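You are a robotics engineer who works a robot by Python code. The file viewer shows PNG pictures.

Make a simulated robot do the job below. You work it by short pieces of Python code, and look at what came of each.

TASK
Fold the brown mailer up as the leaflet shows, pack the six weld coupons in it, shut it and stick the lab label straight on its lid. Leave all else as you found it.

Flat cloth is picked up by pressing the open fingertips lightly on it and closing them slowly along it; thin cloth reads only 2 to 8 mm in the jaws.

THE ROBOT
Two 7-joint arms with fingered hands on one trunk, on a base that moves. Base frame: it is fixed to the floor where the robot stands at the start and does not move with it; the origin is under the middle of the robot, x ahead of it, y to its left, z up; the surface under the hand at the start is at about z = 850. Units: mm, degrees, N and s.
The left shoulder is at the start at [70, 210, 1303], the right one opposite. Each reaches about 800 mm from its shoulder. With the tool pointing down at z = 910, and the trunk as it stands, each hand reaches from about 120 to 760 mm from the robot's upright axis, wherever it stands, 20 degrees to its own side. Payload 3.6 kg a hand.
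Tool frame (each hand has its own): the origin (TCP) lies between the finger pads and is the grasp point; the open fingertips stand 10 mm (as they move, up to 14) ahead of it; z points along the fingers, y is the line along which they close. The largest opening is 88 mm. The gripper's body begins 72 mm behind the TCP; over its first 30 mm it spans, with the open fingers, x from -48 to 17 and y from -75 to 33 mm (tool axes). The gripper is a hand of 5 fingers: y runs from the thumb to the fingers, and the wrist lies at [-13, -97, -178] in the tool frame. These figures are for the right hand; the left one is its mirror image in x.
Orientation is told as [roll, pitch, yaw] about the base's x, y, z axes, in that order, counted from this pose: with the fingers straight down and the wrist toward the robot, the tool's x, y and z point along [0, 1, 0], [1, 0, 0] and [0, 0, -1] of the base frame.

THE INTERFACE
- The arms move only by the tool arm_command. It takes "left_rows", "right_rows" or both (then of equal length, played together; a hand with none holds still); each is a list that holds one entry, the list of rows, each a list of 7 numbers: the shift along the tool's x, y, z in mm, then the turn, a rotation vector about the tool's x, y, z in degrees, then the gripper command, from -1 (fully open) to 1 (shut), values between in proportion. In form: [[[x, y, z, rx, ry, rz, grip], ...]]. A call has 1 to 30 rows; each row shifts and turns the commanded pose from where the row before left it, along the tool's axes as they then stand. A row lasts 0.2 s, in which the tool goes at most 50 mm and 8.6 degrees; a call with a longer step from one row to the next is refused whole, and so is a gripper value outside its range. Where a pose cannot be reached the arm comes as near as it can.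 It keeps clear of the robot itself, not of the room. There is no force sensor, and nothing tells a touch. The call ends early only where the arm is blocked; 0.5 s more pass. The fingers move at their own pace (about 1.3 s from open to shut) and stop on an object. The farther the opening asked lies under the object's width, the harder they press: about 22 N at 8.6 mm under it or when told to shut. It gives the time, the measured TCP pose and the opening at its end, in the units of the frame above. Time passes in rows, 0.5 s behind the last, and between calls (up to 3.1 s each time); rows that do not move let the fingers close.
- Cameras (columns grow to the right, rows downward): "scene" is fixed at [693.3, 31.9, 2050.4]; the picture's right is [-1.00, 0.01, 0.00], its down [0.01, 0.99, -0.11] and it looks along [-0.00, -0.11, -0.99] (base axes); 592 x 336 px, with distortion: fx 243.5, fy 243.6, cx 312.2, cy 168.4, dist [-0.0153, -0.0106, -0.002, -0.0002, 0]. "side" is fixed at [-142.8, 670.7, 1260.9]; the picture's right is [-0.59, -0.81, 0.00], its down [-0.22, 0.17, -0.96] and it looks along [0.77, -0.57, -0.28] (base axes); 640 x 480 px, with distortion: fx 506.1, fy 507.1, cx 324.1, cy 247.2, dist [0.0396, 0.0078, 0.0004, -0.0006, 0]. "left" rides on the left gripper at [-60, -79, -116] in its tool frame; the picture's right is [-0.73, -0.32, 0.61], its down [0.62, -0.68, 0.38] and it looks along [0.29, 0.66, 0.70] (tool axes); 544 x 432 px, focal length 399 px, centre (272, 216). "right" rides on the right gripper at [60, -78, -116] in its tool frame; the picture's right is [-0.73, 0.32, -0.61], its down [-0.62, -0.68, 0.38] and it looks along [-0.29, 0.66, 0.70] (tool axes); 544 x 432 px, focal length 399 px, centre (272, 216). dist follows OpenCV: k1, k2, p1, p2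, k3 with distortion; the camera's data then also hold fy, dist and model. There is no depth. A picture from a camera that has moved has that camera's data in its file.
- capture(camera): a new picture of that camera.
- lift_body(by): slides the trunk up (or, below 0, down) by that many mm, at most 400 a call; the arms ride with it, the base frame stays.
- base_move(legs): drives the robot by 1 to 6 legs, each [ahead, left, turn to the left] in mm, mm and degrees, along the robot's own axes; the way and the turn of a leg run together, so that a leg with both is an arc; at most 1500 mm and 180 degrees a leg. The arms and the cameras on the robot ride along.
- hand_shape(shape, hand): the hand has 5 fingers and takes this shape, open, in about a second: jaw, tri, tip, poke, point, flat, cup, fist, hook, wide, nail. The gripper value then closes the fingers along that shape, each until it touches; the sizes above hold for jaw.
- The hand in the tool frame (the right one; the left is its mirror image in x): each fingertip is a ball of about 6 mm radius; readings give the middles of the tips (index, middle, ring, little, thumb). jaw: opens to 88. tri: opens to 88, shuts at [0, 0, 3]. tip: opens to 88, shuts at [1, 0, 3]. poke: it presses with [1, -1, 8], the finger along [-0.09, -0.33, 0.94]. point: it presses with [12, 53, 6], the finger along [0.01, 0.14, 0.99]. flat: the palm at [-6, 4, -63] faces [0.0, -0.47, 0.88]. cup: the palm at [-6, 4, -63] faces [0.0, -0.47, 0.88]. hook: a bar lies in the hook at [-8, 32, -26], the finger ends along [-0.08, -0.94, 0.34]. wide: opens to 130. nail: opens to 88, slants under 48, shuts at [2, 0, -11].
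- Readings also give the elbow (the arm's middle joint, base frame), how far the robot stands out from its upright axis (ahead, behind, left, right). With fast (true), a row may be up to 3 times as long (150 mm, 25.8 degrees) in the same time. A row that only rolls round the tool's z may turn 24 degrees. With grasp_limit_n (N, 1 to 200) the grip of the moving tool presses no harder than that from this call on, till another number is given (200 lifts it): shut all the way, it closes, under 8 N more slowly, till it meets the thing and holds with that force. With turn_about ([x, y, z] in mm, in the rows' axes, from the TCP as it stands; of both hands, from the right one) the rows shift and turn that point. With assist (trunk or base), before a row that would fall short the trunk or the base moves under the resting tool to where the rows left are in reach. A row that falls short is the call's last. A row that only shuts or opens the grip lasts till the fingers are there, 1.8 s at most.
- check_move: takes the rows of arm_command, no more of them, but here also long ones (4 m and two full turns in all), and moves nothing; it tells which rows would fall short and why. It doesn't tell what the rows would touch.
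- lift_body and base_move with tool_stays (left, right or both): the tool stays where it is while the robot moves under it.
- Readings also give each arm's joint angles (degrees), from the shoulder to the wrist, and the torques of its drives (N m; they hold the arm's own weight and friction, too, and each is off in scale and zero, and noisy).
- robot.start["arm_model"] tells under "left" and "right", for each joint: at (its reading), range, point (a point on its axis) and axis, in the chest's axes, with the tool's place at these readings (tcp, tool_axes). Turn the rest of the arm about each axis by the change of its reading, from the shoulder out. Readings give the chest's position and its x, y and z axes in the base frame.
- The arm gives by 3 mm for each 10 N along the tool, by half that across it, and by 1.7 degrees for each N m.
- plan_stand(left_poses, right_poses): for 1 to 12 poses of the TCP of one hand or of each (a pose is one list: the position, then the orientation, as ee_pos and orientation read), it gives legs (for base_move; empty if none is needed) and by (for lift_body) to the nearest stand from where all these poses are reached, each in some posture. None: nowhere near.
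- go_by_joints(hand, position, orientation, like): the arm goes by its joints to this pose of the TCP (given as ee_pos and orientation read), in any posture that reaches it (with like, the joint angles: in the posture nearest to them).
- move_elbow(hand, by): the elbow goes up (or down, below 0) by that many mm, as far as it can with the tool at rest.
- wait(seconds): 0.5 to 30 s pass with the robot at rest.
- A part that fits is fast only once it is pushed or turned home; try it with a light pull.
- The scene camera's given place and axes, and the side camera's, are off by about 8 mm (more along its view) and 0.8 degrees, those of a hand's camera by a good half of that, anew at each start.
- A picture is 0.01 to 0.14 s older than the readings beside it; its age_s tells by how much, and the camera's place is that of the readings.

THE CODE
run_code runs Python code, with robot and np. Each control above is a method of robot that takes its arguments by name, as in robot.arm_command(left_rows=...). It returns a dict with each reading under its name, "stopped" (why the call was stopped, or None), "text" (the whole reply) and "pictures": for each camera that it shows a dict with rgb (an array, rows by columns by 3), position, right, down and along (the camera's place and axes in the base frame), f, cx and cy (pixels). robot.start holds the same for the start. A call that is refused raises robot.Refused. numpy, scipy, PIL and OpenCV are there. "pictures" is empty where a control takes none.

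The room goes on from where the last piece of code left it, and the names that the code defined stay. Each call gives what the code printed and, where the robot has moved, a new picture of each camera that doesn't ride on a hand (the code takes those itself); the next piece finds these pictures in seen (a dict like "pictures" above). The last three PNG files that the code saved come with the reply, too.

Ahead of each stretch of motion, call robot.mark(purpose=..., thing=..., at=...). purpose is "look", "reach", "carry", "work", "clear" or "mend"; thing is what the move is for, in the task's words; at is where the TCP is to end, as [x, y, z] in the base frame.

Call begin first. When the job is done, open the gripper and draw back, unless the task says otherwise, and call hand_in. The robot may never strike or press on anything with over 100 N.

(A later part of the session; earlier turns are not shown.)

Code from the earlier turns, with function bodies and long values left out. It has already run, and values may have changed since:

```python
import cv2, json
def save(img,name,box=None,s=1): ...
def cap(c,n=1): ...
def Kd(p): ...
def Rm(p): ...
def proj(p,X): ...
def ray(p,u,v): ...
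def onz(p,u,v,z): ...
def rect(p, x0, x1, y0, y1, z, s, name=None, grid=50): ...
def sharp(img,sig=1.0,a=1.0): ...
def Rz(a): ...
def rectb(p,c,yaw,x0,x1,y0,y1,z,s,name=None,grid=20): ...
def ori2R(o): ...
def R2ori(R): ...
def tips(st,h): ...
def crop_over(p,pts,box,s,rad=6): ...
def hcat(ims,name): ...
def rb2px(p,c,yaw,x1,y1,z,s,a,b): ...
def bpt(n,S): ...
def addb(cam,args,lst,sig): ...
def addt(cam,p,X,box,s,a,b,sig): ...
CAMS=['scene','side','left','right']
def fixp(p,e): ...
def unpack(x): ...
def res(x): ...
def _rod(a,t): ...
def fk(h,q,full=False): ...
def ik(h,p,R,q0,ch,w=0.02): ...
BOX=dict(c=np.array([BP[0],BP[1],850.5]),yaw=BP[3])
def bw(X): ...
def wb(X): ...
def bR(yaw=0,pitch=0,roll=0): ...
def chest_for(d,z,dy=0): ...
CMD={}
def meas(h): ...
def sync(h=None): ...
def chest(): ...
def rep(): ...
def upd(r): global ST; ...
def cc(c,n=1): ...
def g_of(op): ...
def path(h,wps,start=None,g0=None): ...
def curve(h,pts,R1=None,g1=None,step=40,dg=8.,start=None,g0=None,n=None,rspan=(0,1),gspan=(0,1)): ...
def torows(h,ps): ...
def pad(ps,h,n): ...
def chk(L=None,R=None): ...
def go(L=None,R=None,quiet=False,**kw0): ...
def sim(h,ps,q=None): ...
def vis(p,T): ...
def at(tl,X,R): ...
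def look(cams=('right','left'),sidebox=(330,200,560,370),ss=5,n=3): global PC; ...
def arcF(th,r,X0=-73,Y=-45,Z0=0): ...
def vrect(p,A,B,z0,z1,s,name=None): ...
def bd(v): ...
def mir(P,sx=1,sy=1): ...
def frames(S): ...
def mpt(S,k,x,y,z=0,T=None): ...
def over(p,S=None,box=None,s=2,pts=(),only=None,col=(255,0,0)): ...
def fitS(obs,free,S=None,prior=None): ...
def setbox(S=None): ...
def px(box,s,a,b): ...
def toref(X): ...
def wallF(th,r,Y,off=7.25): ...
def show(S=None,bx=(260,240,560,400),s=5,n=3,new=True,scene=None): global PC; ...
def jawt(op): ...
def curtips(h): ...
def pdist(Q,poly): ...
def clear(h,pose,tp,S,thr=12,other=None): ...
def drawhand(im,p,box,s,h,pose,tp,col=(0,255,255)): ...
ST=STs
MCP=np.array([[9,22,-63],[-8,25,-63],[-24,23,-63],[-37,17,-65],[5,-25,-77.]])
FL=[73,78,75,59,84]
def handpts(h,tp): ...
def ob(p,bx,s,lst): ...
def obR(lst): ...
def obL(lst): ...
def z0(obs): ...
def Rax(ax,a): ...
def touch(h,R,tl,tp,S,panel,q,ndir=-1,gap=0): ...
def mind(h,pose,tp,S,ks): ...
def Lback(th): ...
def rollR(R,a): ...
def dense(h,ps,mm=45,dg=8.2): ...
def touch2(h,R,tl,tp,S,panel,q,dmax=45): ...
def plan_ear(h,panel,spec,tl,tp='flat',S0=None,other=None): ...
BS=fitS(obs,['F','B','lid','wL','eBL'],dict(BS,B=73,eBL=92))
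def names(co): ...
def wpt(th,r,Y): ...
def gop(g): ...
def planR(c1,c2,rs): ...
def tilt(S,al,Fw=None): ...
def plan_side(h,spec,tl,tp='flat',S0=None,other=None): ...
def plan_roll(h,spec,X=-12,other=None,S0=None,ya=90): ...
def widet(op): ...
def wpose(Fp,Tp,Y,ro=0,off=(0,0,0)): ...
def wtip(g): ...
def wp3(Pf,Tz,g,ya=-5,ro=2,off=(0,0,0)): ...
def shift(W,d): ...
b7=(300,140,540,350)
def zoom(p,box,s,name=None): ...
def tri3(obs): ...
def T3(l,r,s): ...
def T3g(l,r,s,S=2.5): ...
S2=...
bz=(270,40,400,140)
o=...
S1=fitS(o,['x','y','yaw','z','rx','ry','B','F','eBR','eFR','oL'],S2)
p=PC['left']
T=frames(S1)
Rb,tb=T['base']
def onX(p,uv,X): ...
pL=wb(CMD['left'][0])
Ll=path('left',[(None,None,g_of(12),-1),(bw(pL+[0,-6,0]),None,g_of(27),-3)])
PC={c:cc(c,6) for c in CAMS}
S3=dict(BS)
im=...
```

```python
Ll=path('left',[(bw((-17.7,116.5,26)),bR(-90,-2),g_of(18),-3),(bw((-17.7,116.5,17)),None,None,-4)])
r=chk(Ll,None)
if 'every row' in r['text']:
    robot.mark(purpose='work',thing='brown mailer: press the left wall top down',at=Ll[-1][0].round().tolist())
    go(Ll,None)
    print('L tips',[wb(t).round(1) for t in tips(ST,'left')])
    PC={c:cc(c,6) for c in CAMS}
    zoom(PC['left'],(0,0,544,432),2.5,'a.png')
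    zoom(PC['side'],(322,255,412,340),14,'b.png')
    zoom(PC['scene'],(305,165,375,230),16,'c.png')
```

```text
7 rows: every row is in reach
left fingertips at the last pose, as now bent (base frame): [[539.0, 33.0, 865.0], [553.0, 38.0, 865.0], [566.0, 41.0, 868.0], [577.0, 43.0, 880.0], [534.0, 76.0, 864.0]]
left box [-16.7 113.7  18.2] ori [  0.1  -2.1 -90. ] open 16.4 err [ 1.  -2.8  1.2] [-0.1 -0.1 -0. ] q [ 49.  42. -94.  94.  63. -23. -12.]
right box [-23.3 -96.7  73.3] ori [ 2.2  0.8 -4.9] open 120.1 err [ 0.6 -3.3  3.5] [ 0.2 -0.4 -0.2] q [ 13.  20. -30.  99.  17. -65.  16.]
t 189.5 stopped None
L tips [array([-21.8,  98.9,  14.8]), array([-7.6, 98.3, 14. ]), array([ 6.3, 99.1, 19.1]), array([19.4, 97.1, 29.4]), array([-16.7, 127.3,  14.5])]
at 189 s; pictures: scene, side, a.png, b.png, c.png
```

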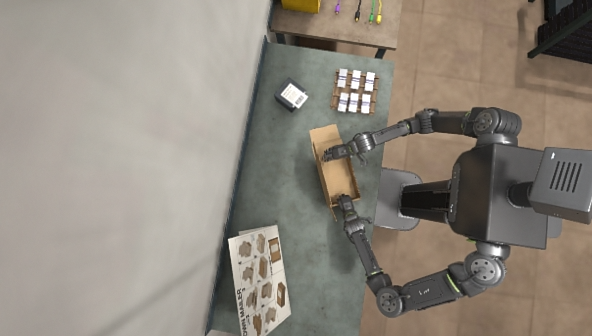

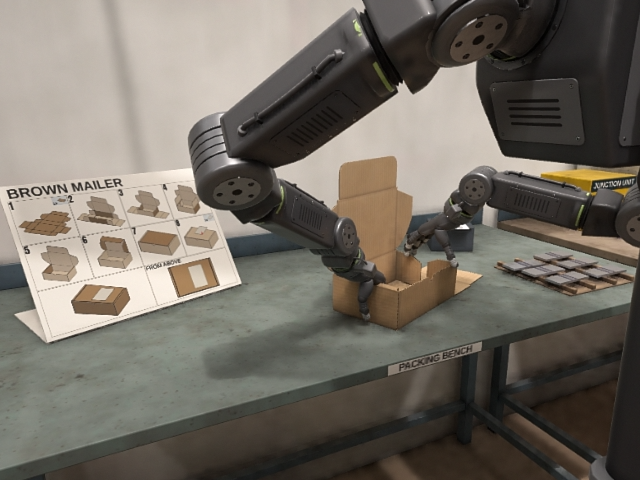

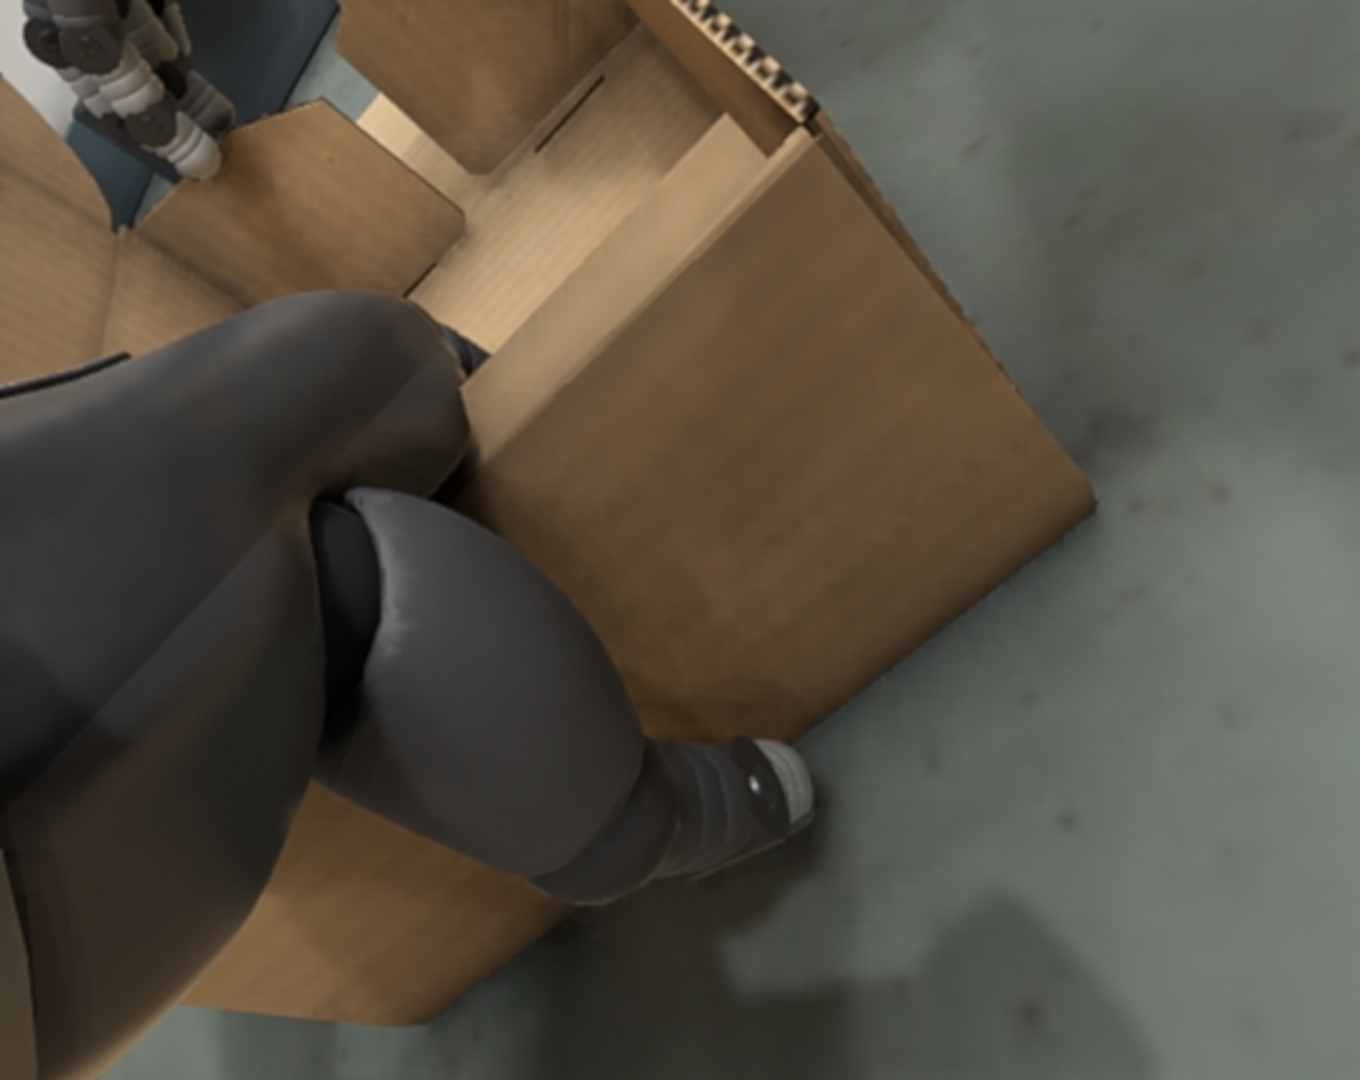

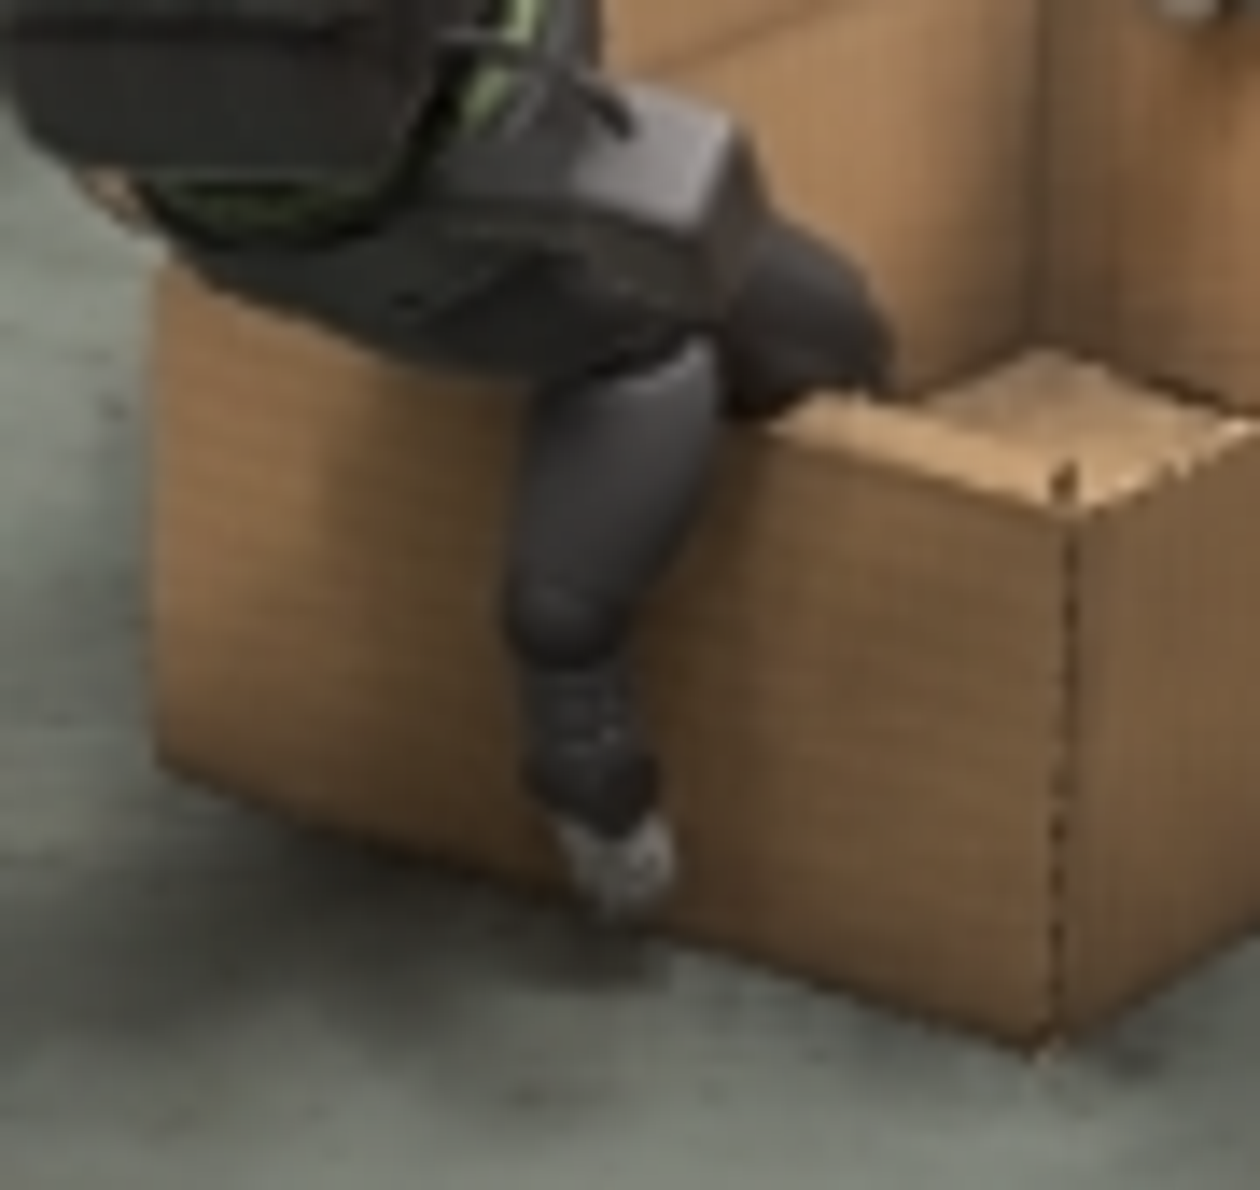

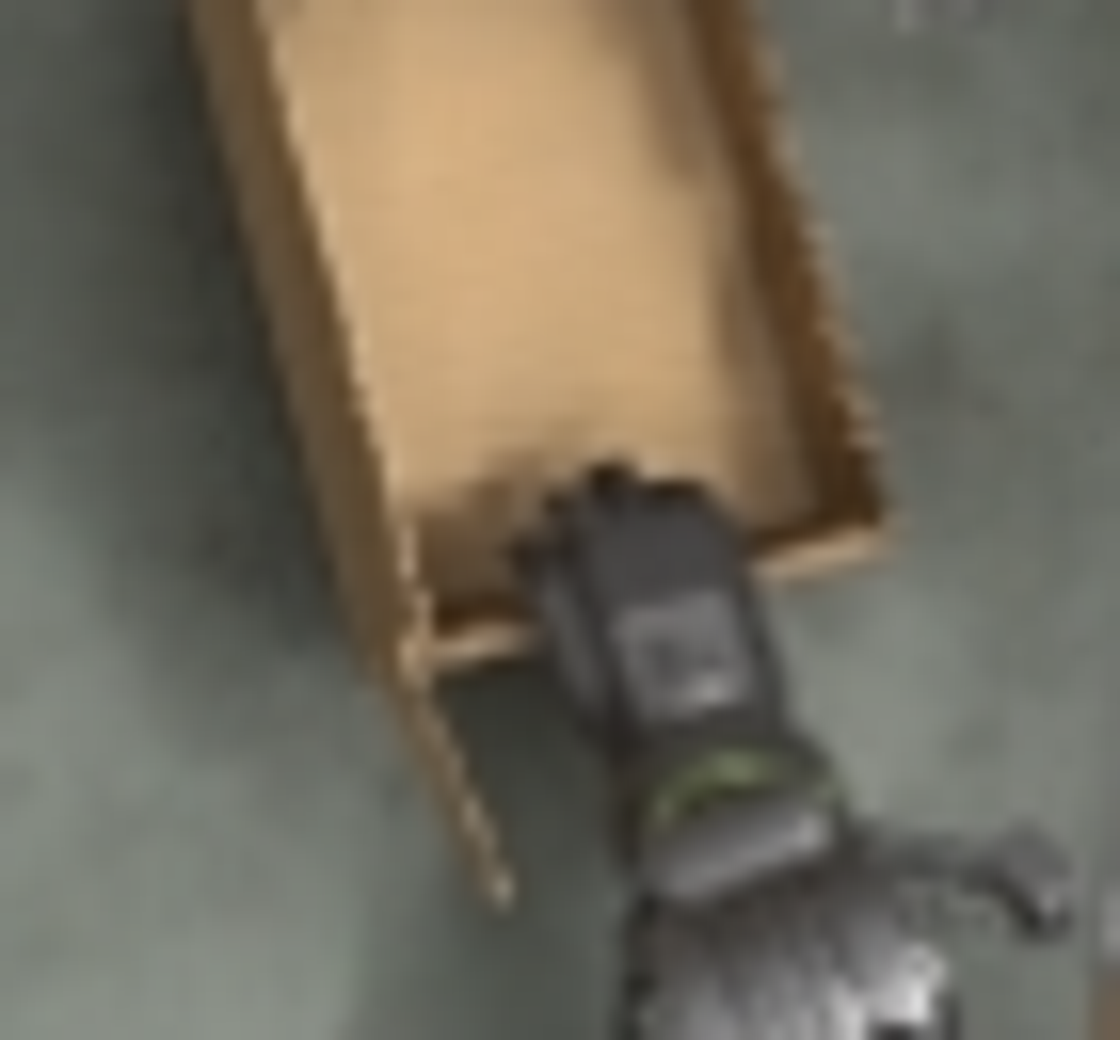

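```python
Ll=path('left',[(bw((-17.7,116.3,9.5)),None,None,-4),(None,None,g_of(8),-5)])
r=chk(Ll,None)
if 'every row' in r['text']:
    robot.mark(purpose='work',thing='brown mailer: press the left tabs home',at=Ll[-1][0].round().tolist())
    go(Ll,None)
    print('L tips',[wb(t).round(1) for t in tips(ST,'left')])
    PC={c:cc(c,6) for c in CAMS}
    zoom(PC['left'],(0,0,544,432),2.5,'a.png')
    zoom(PC['side'],(322,255,412,340),14,'b.png')
    zoom(PC['scene'],(305,165,375,230),16,'c.png')
```

```text
9 rows: every row is in reach
left fingertips at the last pose, as now bent (base frame): [[537.0, 39.0, 857.0], [551.0, 42.0, 857.0], [565.0, 46.0, 861.0], [578.0, 47.0, 871.0], [536.0, 70.0, 857.0]]
left box [-17.  113.1  14.8] ori [  0.9  -1.8 -90.4] open 11.2 err [ 0.7 -3.2  5.3] [ 0.2 -0.9 -0.4] q [ 49.  42. -94.  93.  62. -23. -12.]
right box [-23.8 -96.8  73.2] ori [ 2.2  0.9 -4.8] open 120.1 err [ 0.  -3.5  3.4] [ 0.2 -0.3 -0.1] q [ 13.  20. -30.  99.  17. -65.  15.]
t 191.9 stopped None
L tips [array([-21.4, 103.4,  12.7]), array([ -7.1, 103.1,  13.4]), array([  5.9, 103.2,  15.7]), array([ 18.3, 102.8,  25.6]), array([-16.6, 120.1,  13.8])]
at 192 s; pictures: scene, side, a.png, b.png, c.png
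```

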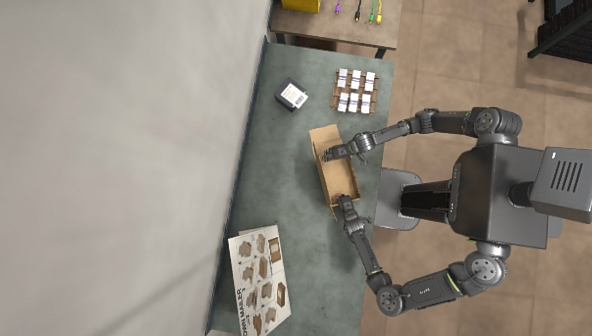

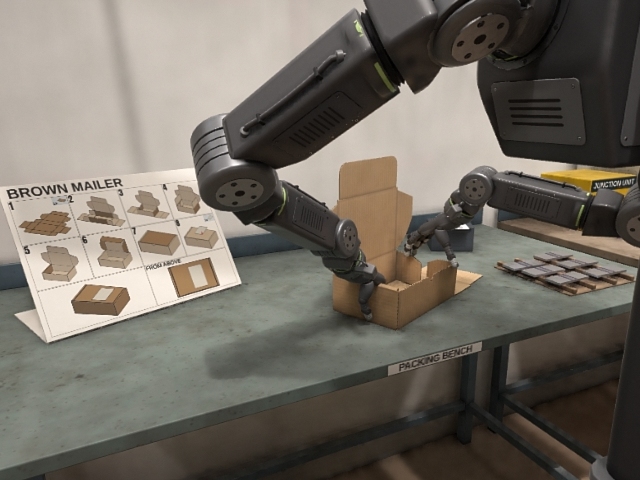

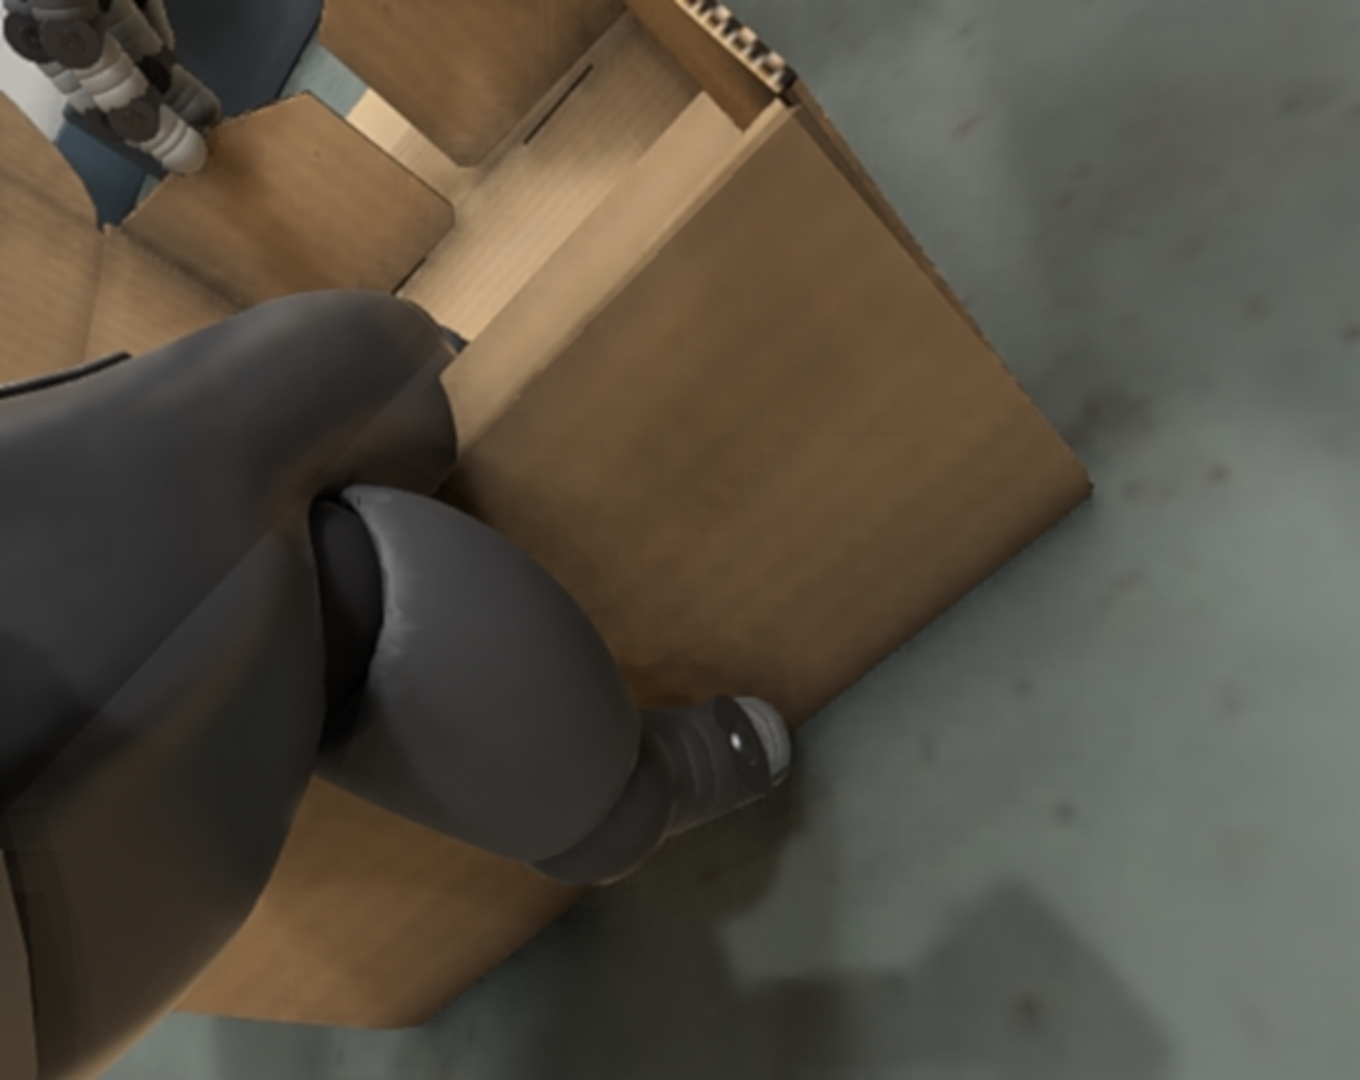

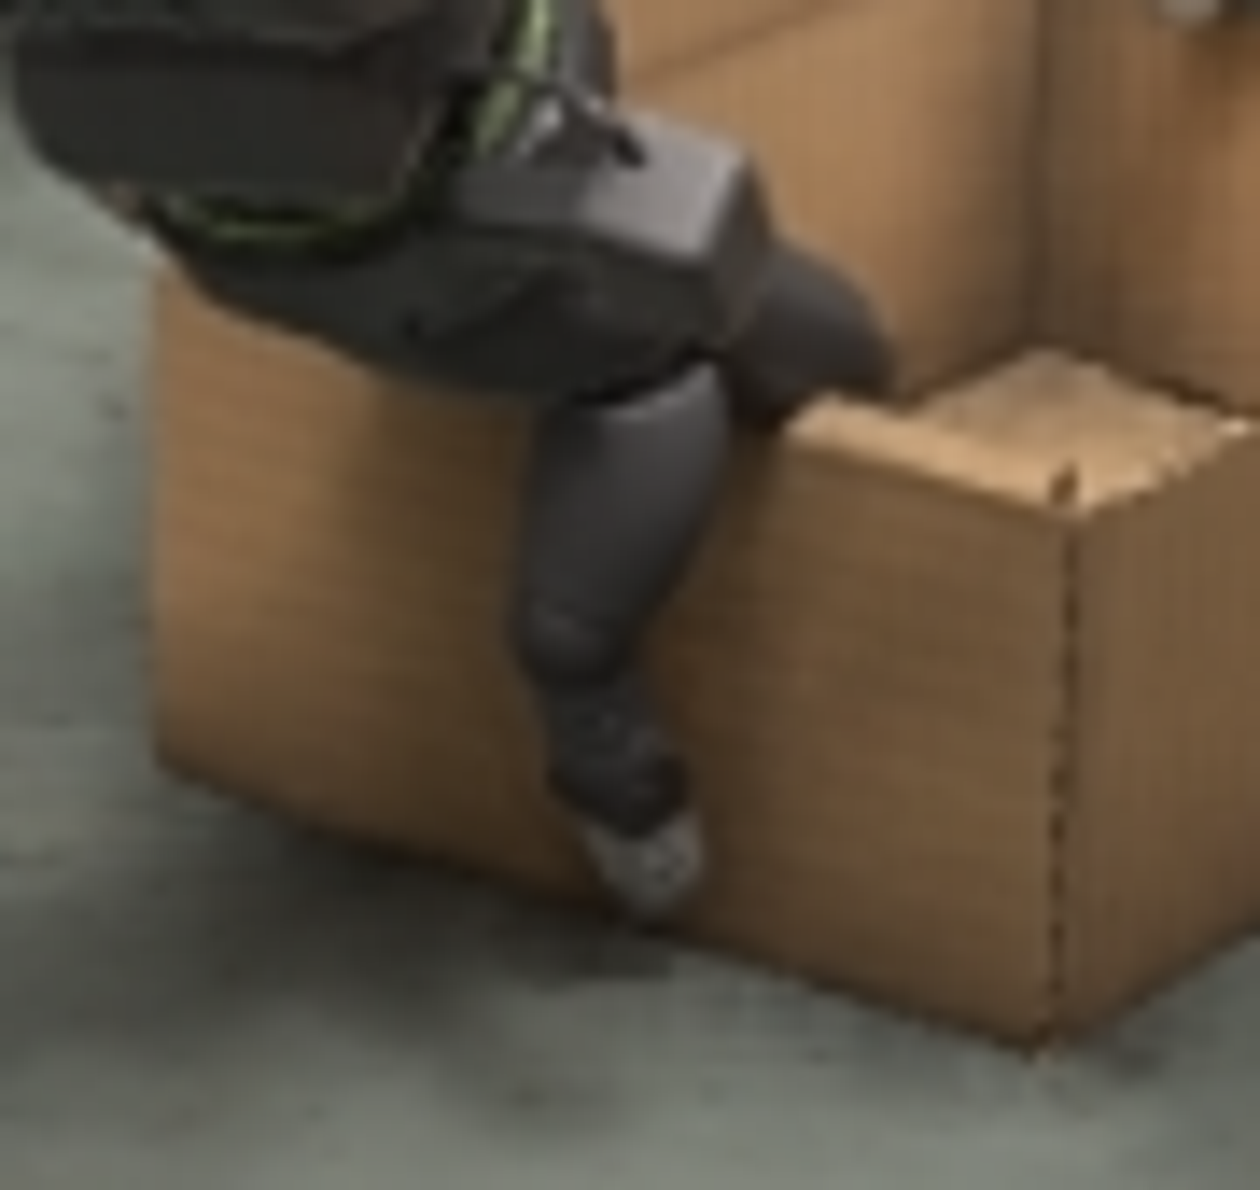

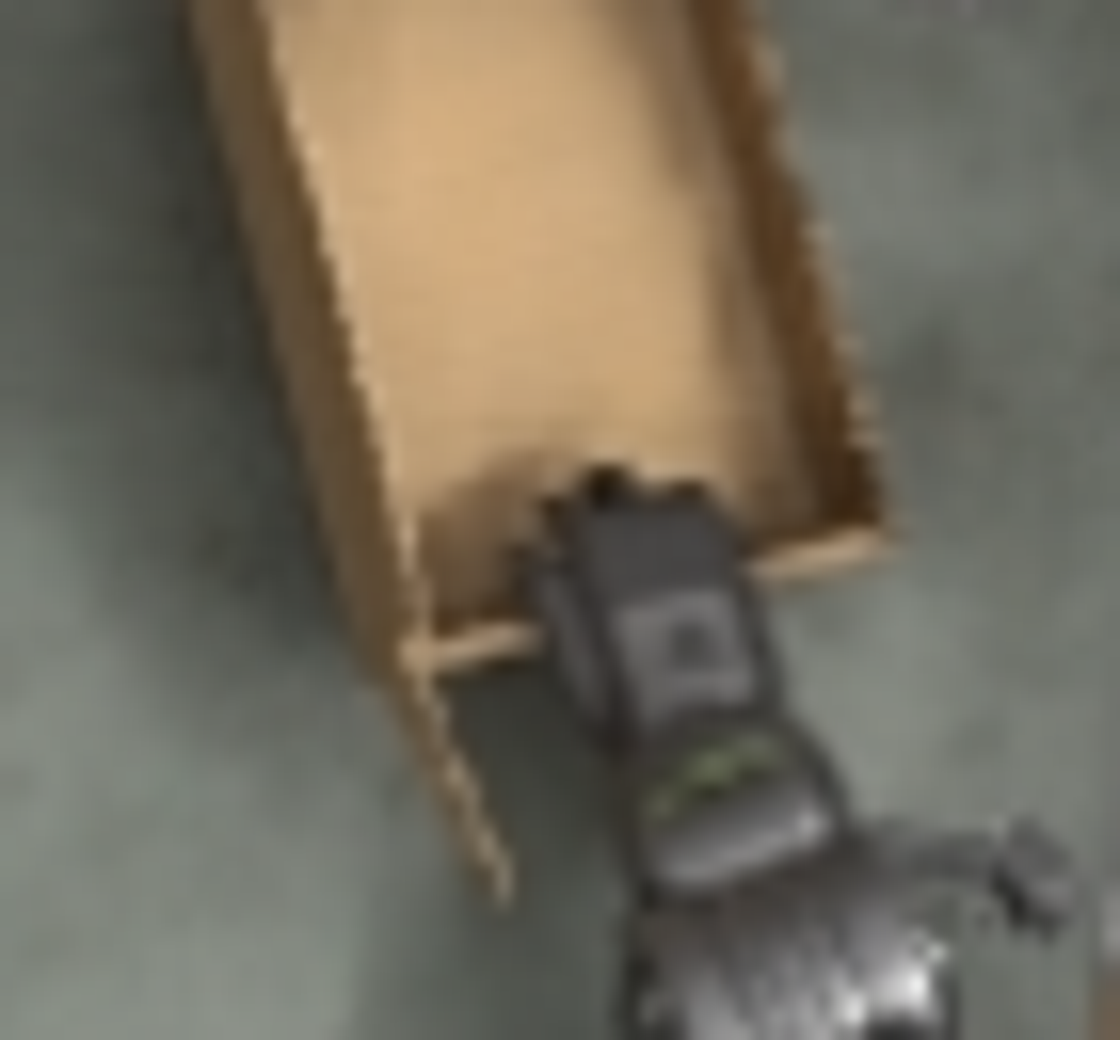

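```python
PLp=PC['left']
bz=(250,10,350,90)
zoom(PC['left'],bz,14,'a.png')
print(wb(PC['left']['position']))
zoom(PC['left'],(150,110,250,220),11,'b.png')
```

```text
[-74.  195.4 128.7]
at 192 s; pictures: a.png, b.png
```

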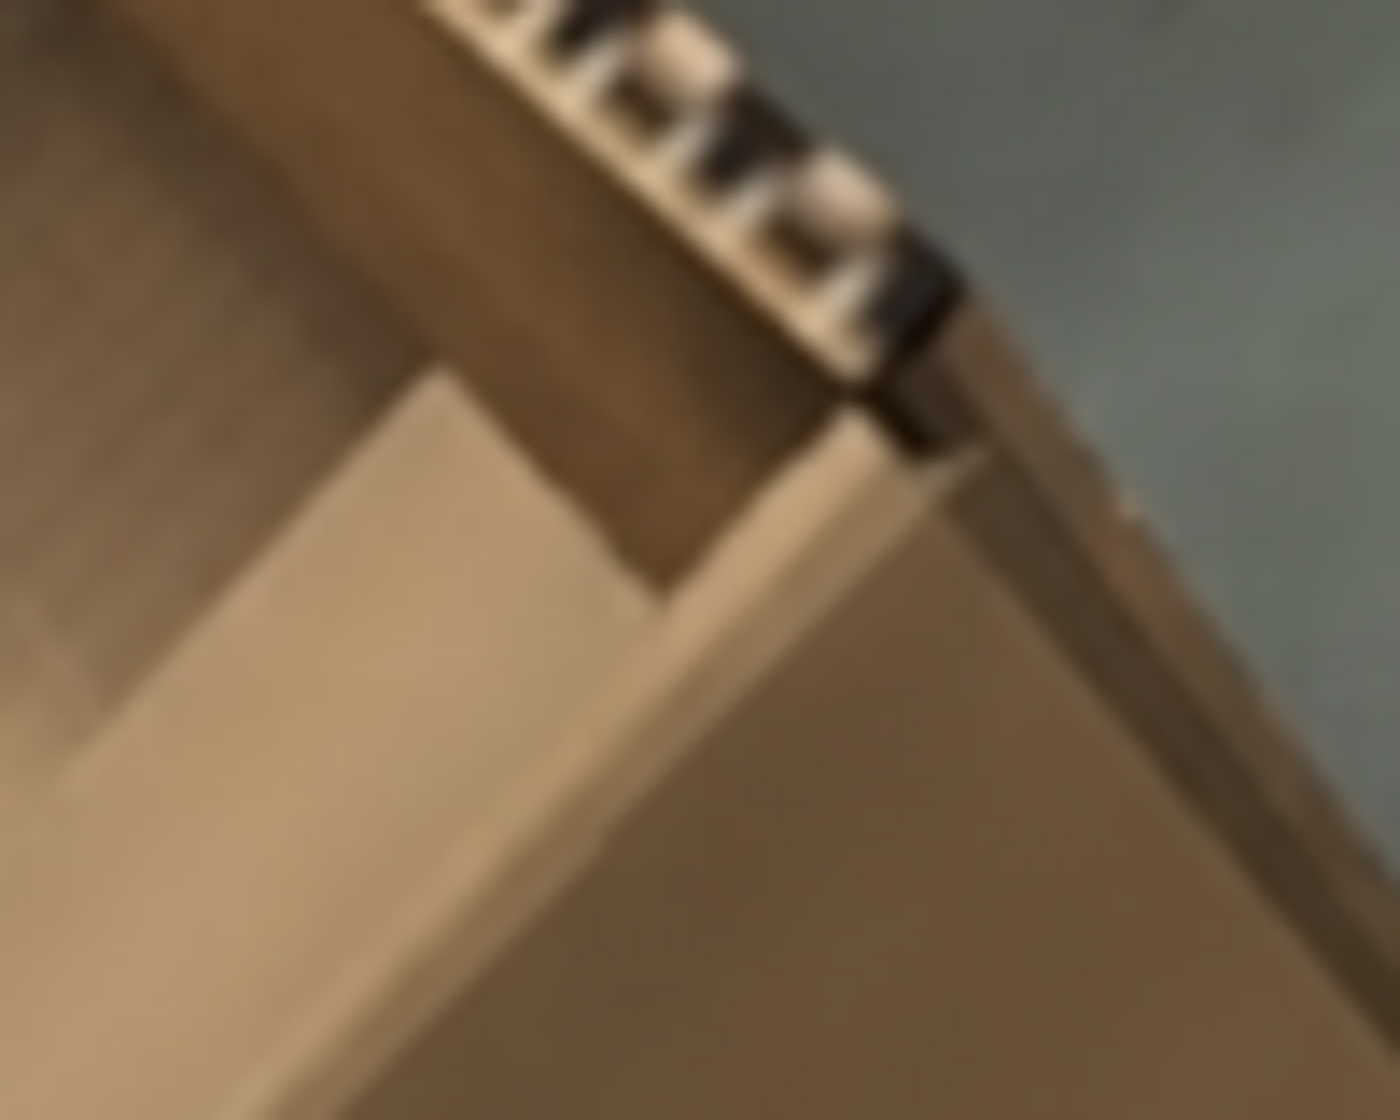

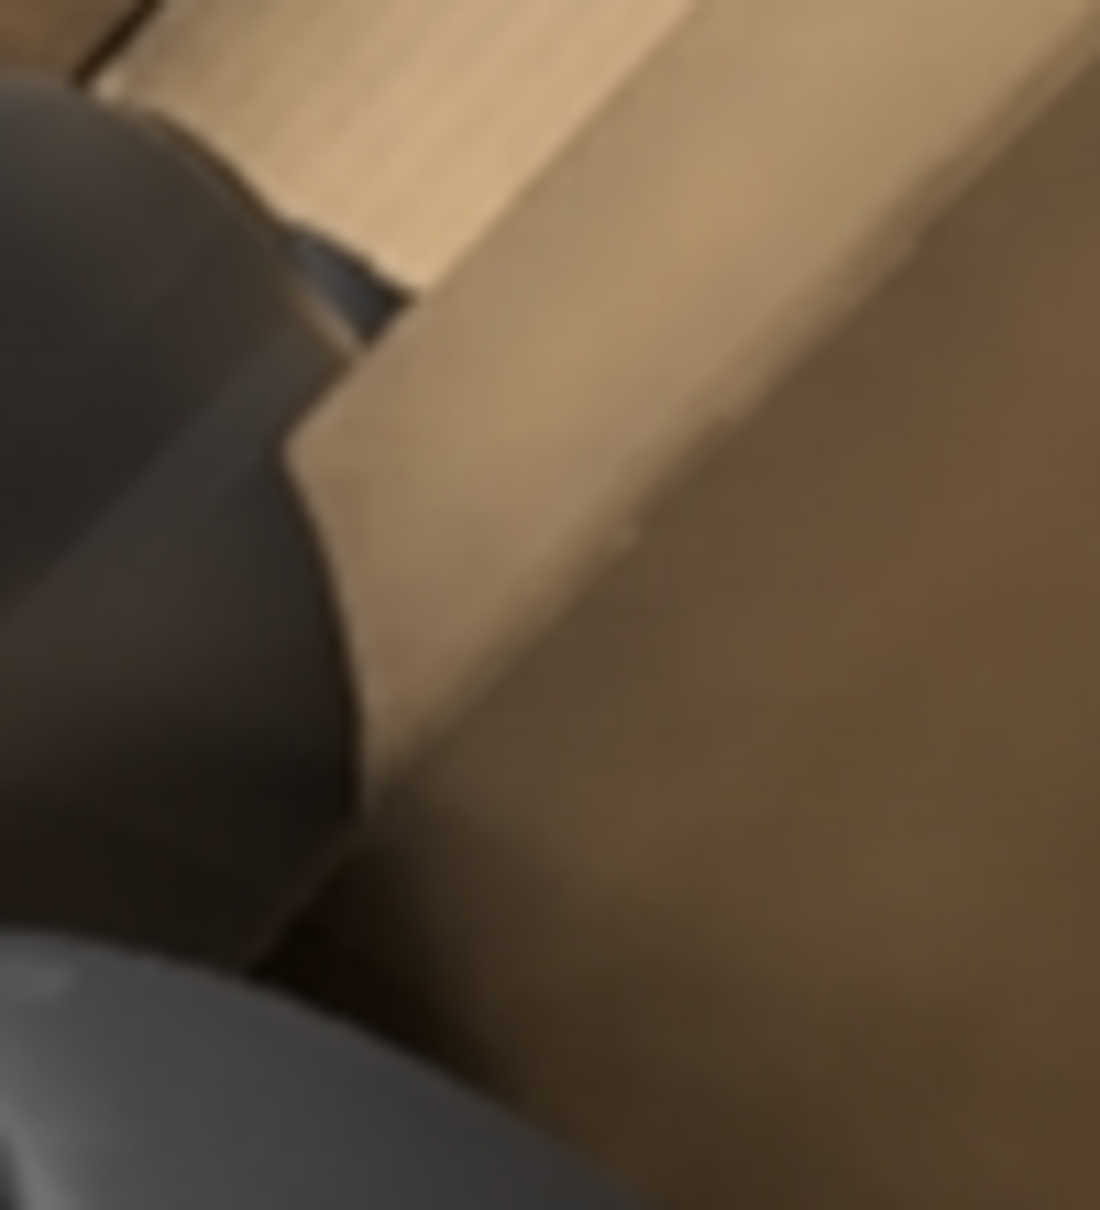

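```python
def elev(p,uv):
    d=ray(p,*uv)@Rz(BOX['yaw']); return np.degrees(np.arctan2(-d[2],-d[1]))
c=wb(PLp['position'])
for n,q in [('inner top',(440,366)),('inner top2',(120,720)),('strip/facet',(665,605)),('facet1/2',(700,665)),('facet2/wall',(730,715)),('facet2/wall b',(345,1110)),('F top inner',(850,392))]:
    e=elev(PLp,px(bz,14,*q)); print(n,round(e,2),'Z at Y=115.5/107:',[round(c[2]-(c[1]-y)*np.tan(np.radians(e)),1) for y in (115.5,113,107)])
e=elev(PLp,px((0,0),2.5,1090,495)); print('bottom',e,'Y at Z=0.5',c[1]-(c[2]-.5)/np.tan(np.radians(e)))
print(ST['left_joint torques'] if 'left_joint torques' in ST else [k for k in ST])
```

```text
inner top 27.18 Z at Y=115.5/107: [np.float64(87.6), np.float64(86.3), np.float64(83.3)]
inner top2 27.26 Z at Y=115.5/107: [np.float64(87.5), np.float64(86.2), np.float64(83.1)]
strip/facet 30.16 Z at Y=115.5/107: [np.float64(82.2), np.float64(80.8), np.float64(77.3)]
facet1/2 30.78 Z at Y=115.5/107: [np.float64(81.1), np.float64(79.6), np.float64(76.0)]
facet2/wall 31.31 Z at Y=115.5/107: [np.float64(80.1), np.float64(78.5), np.float64(74.9)]
facet2/wall b 31.32 Z at Y=115.5/107: [np.float64(80.0), np.float64(78.5), np.float64(74.9)]
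F top inner 30.03 Z at Y=115.5/107: [np.float64(82.5), np.float64(81.0), np.float64(77.6)]
bottom 56.97965221639393 Y at Z=0.5 112.13849151120804
[5.43, 6.14, -0.13, -1.93, 0.29, -1.19, 0.3]
at 192 s; pictures: none, as the robot has not moved
```

```python
Ll=path('left',[(None,None,g_of(15),-2),(bw((-17.7,116.3,2.5)),None,None,-4)])
r=chk(Ll,None)
def stripang(p):
    # elevation profile across the strip near its front end
    c=wb(p['position']); Z=np.arange(70,92,.1); P_=np.array([bw((-60,113,z)) for z in Z]); 
    out=[]
    for dx in np.arange(-8,8.1,1): 
        uv=proj(p,P_+bd((dx,0,0))).astype(np.float32); out.append(cv2.remap(p['rgb'],uv[None,:,0],uv[None,:,1],cv2.INTER_CUBIC)[0].astype(float).mean(1))
    return Z,np.mean(out,0)
if 'every row' in r['text']:
    robot.mark(purpose='work',thing='brown mailer: press the left tabs home',at=Ll[-1][0].round().tolist())
    go(Ll,None)
    print('L tips',[wb(t).round(1) for t in tips(ST,'left')],ST['left_joint torques'])
    PC={c:cc(c,6) for c in CAMS}
    zoom(PC['left'],bz,14,'a.png')
    zoom(PC['side'],(322,255,412,340),14,'b.png')
    zoom(PC['left'],(0,0,544,432),2.5,'c.png')
```

```text
6 rows: every row is in reach
left fingertips at the last pose, as now bent (base frame): [[536.0, 44.0, 852.0], [551.0, 48.0, 852.0], [563.0, 51.0, 854.0], [576.0, 54.0, 864.0], [537.0, 62.0, 852.0]]
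left box [-14.5 112.   12.3] ori [  1.5  -2.2 -90.2] open 14.6 err [ 3.2 -4.3  9.8] [-0.2 -1.5 -0.2] q [ 48.  41. -94.  92.  61. -22. -12.]
right box [-25.7 -97.   73.7] ori [ 2.2  1.  -4.8] open 120.0 err [-1.9 -3.7  3.9] [ 0.2 -0.2 -0.1] q [ 13.  20. -30.  99.  17. -65.  15.]
t 193.8 stopped None
L tips [array([-19.3, 100.7,   9.3]), array([ -4.9, 100.6,  10.9]), array([  8.5, 100.4,  12.9]), array([ 21.7, 100.4,  23.7]), array([-15.7, 122. ,  11.4])] [2.16, 7.35, -2.26, -4.21, -0.04, -2.07, 0.38]
at 194 s; pictures: scene, side, a.png, b.png, c.png
```

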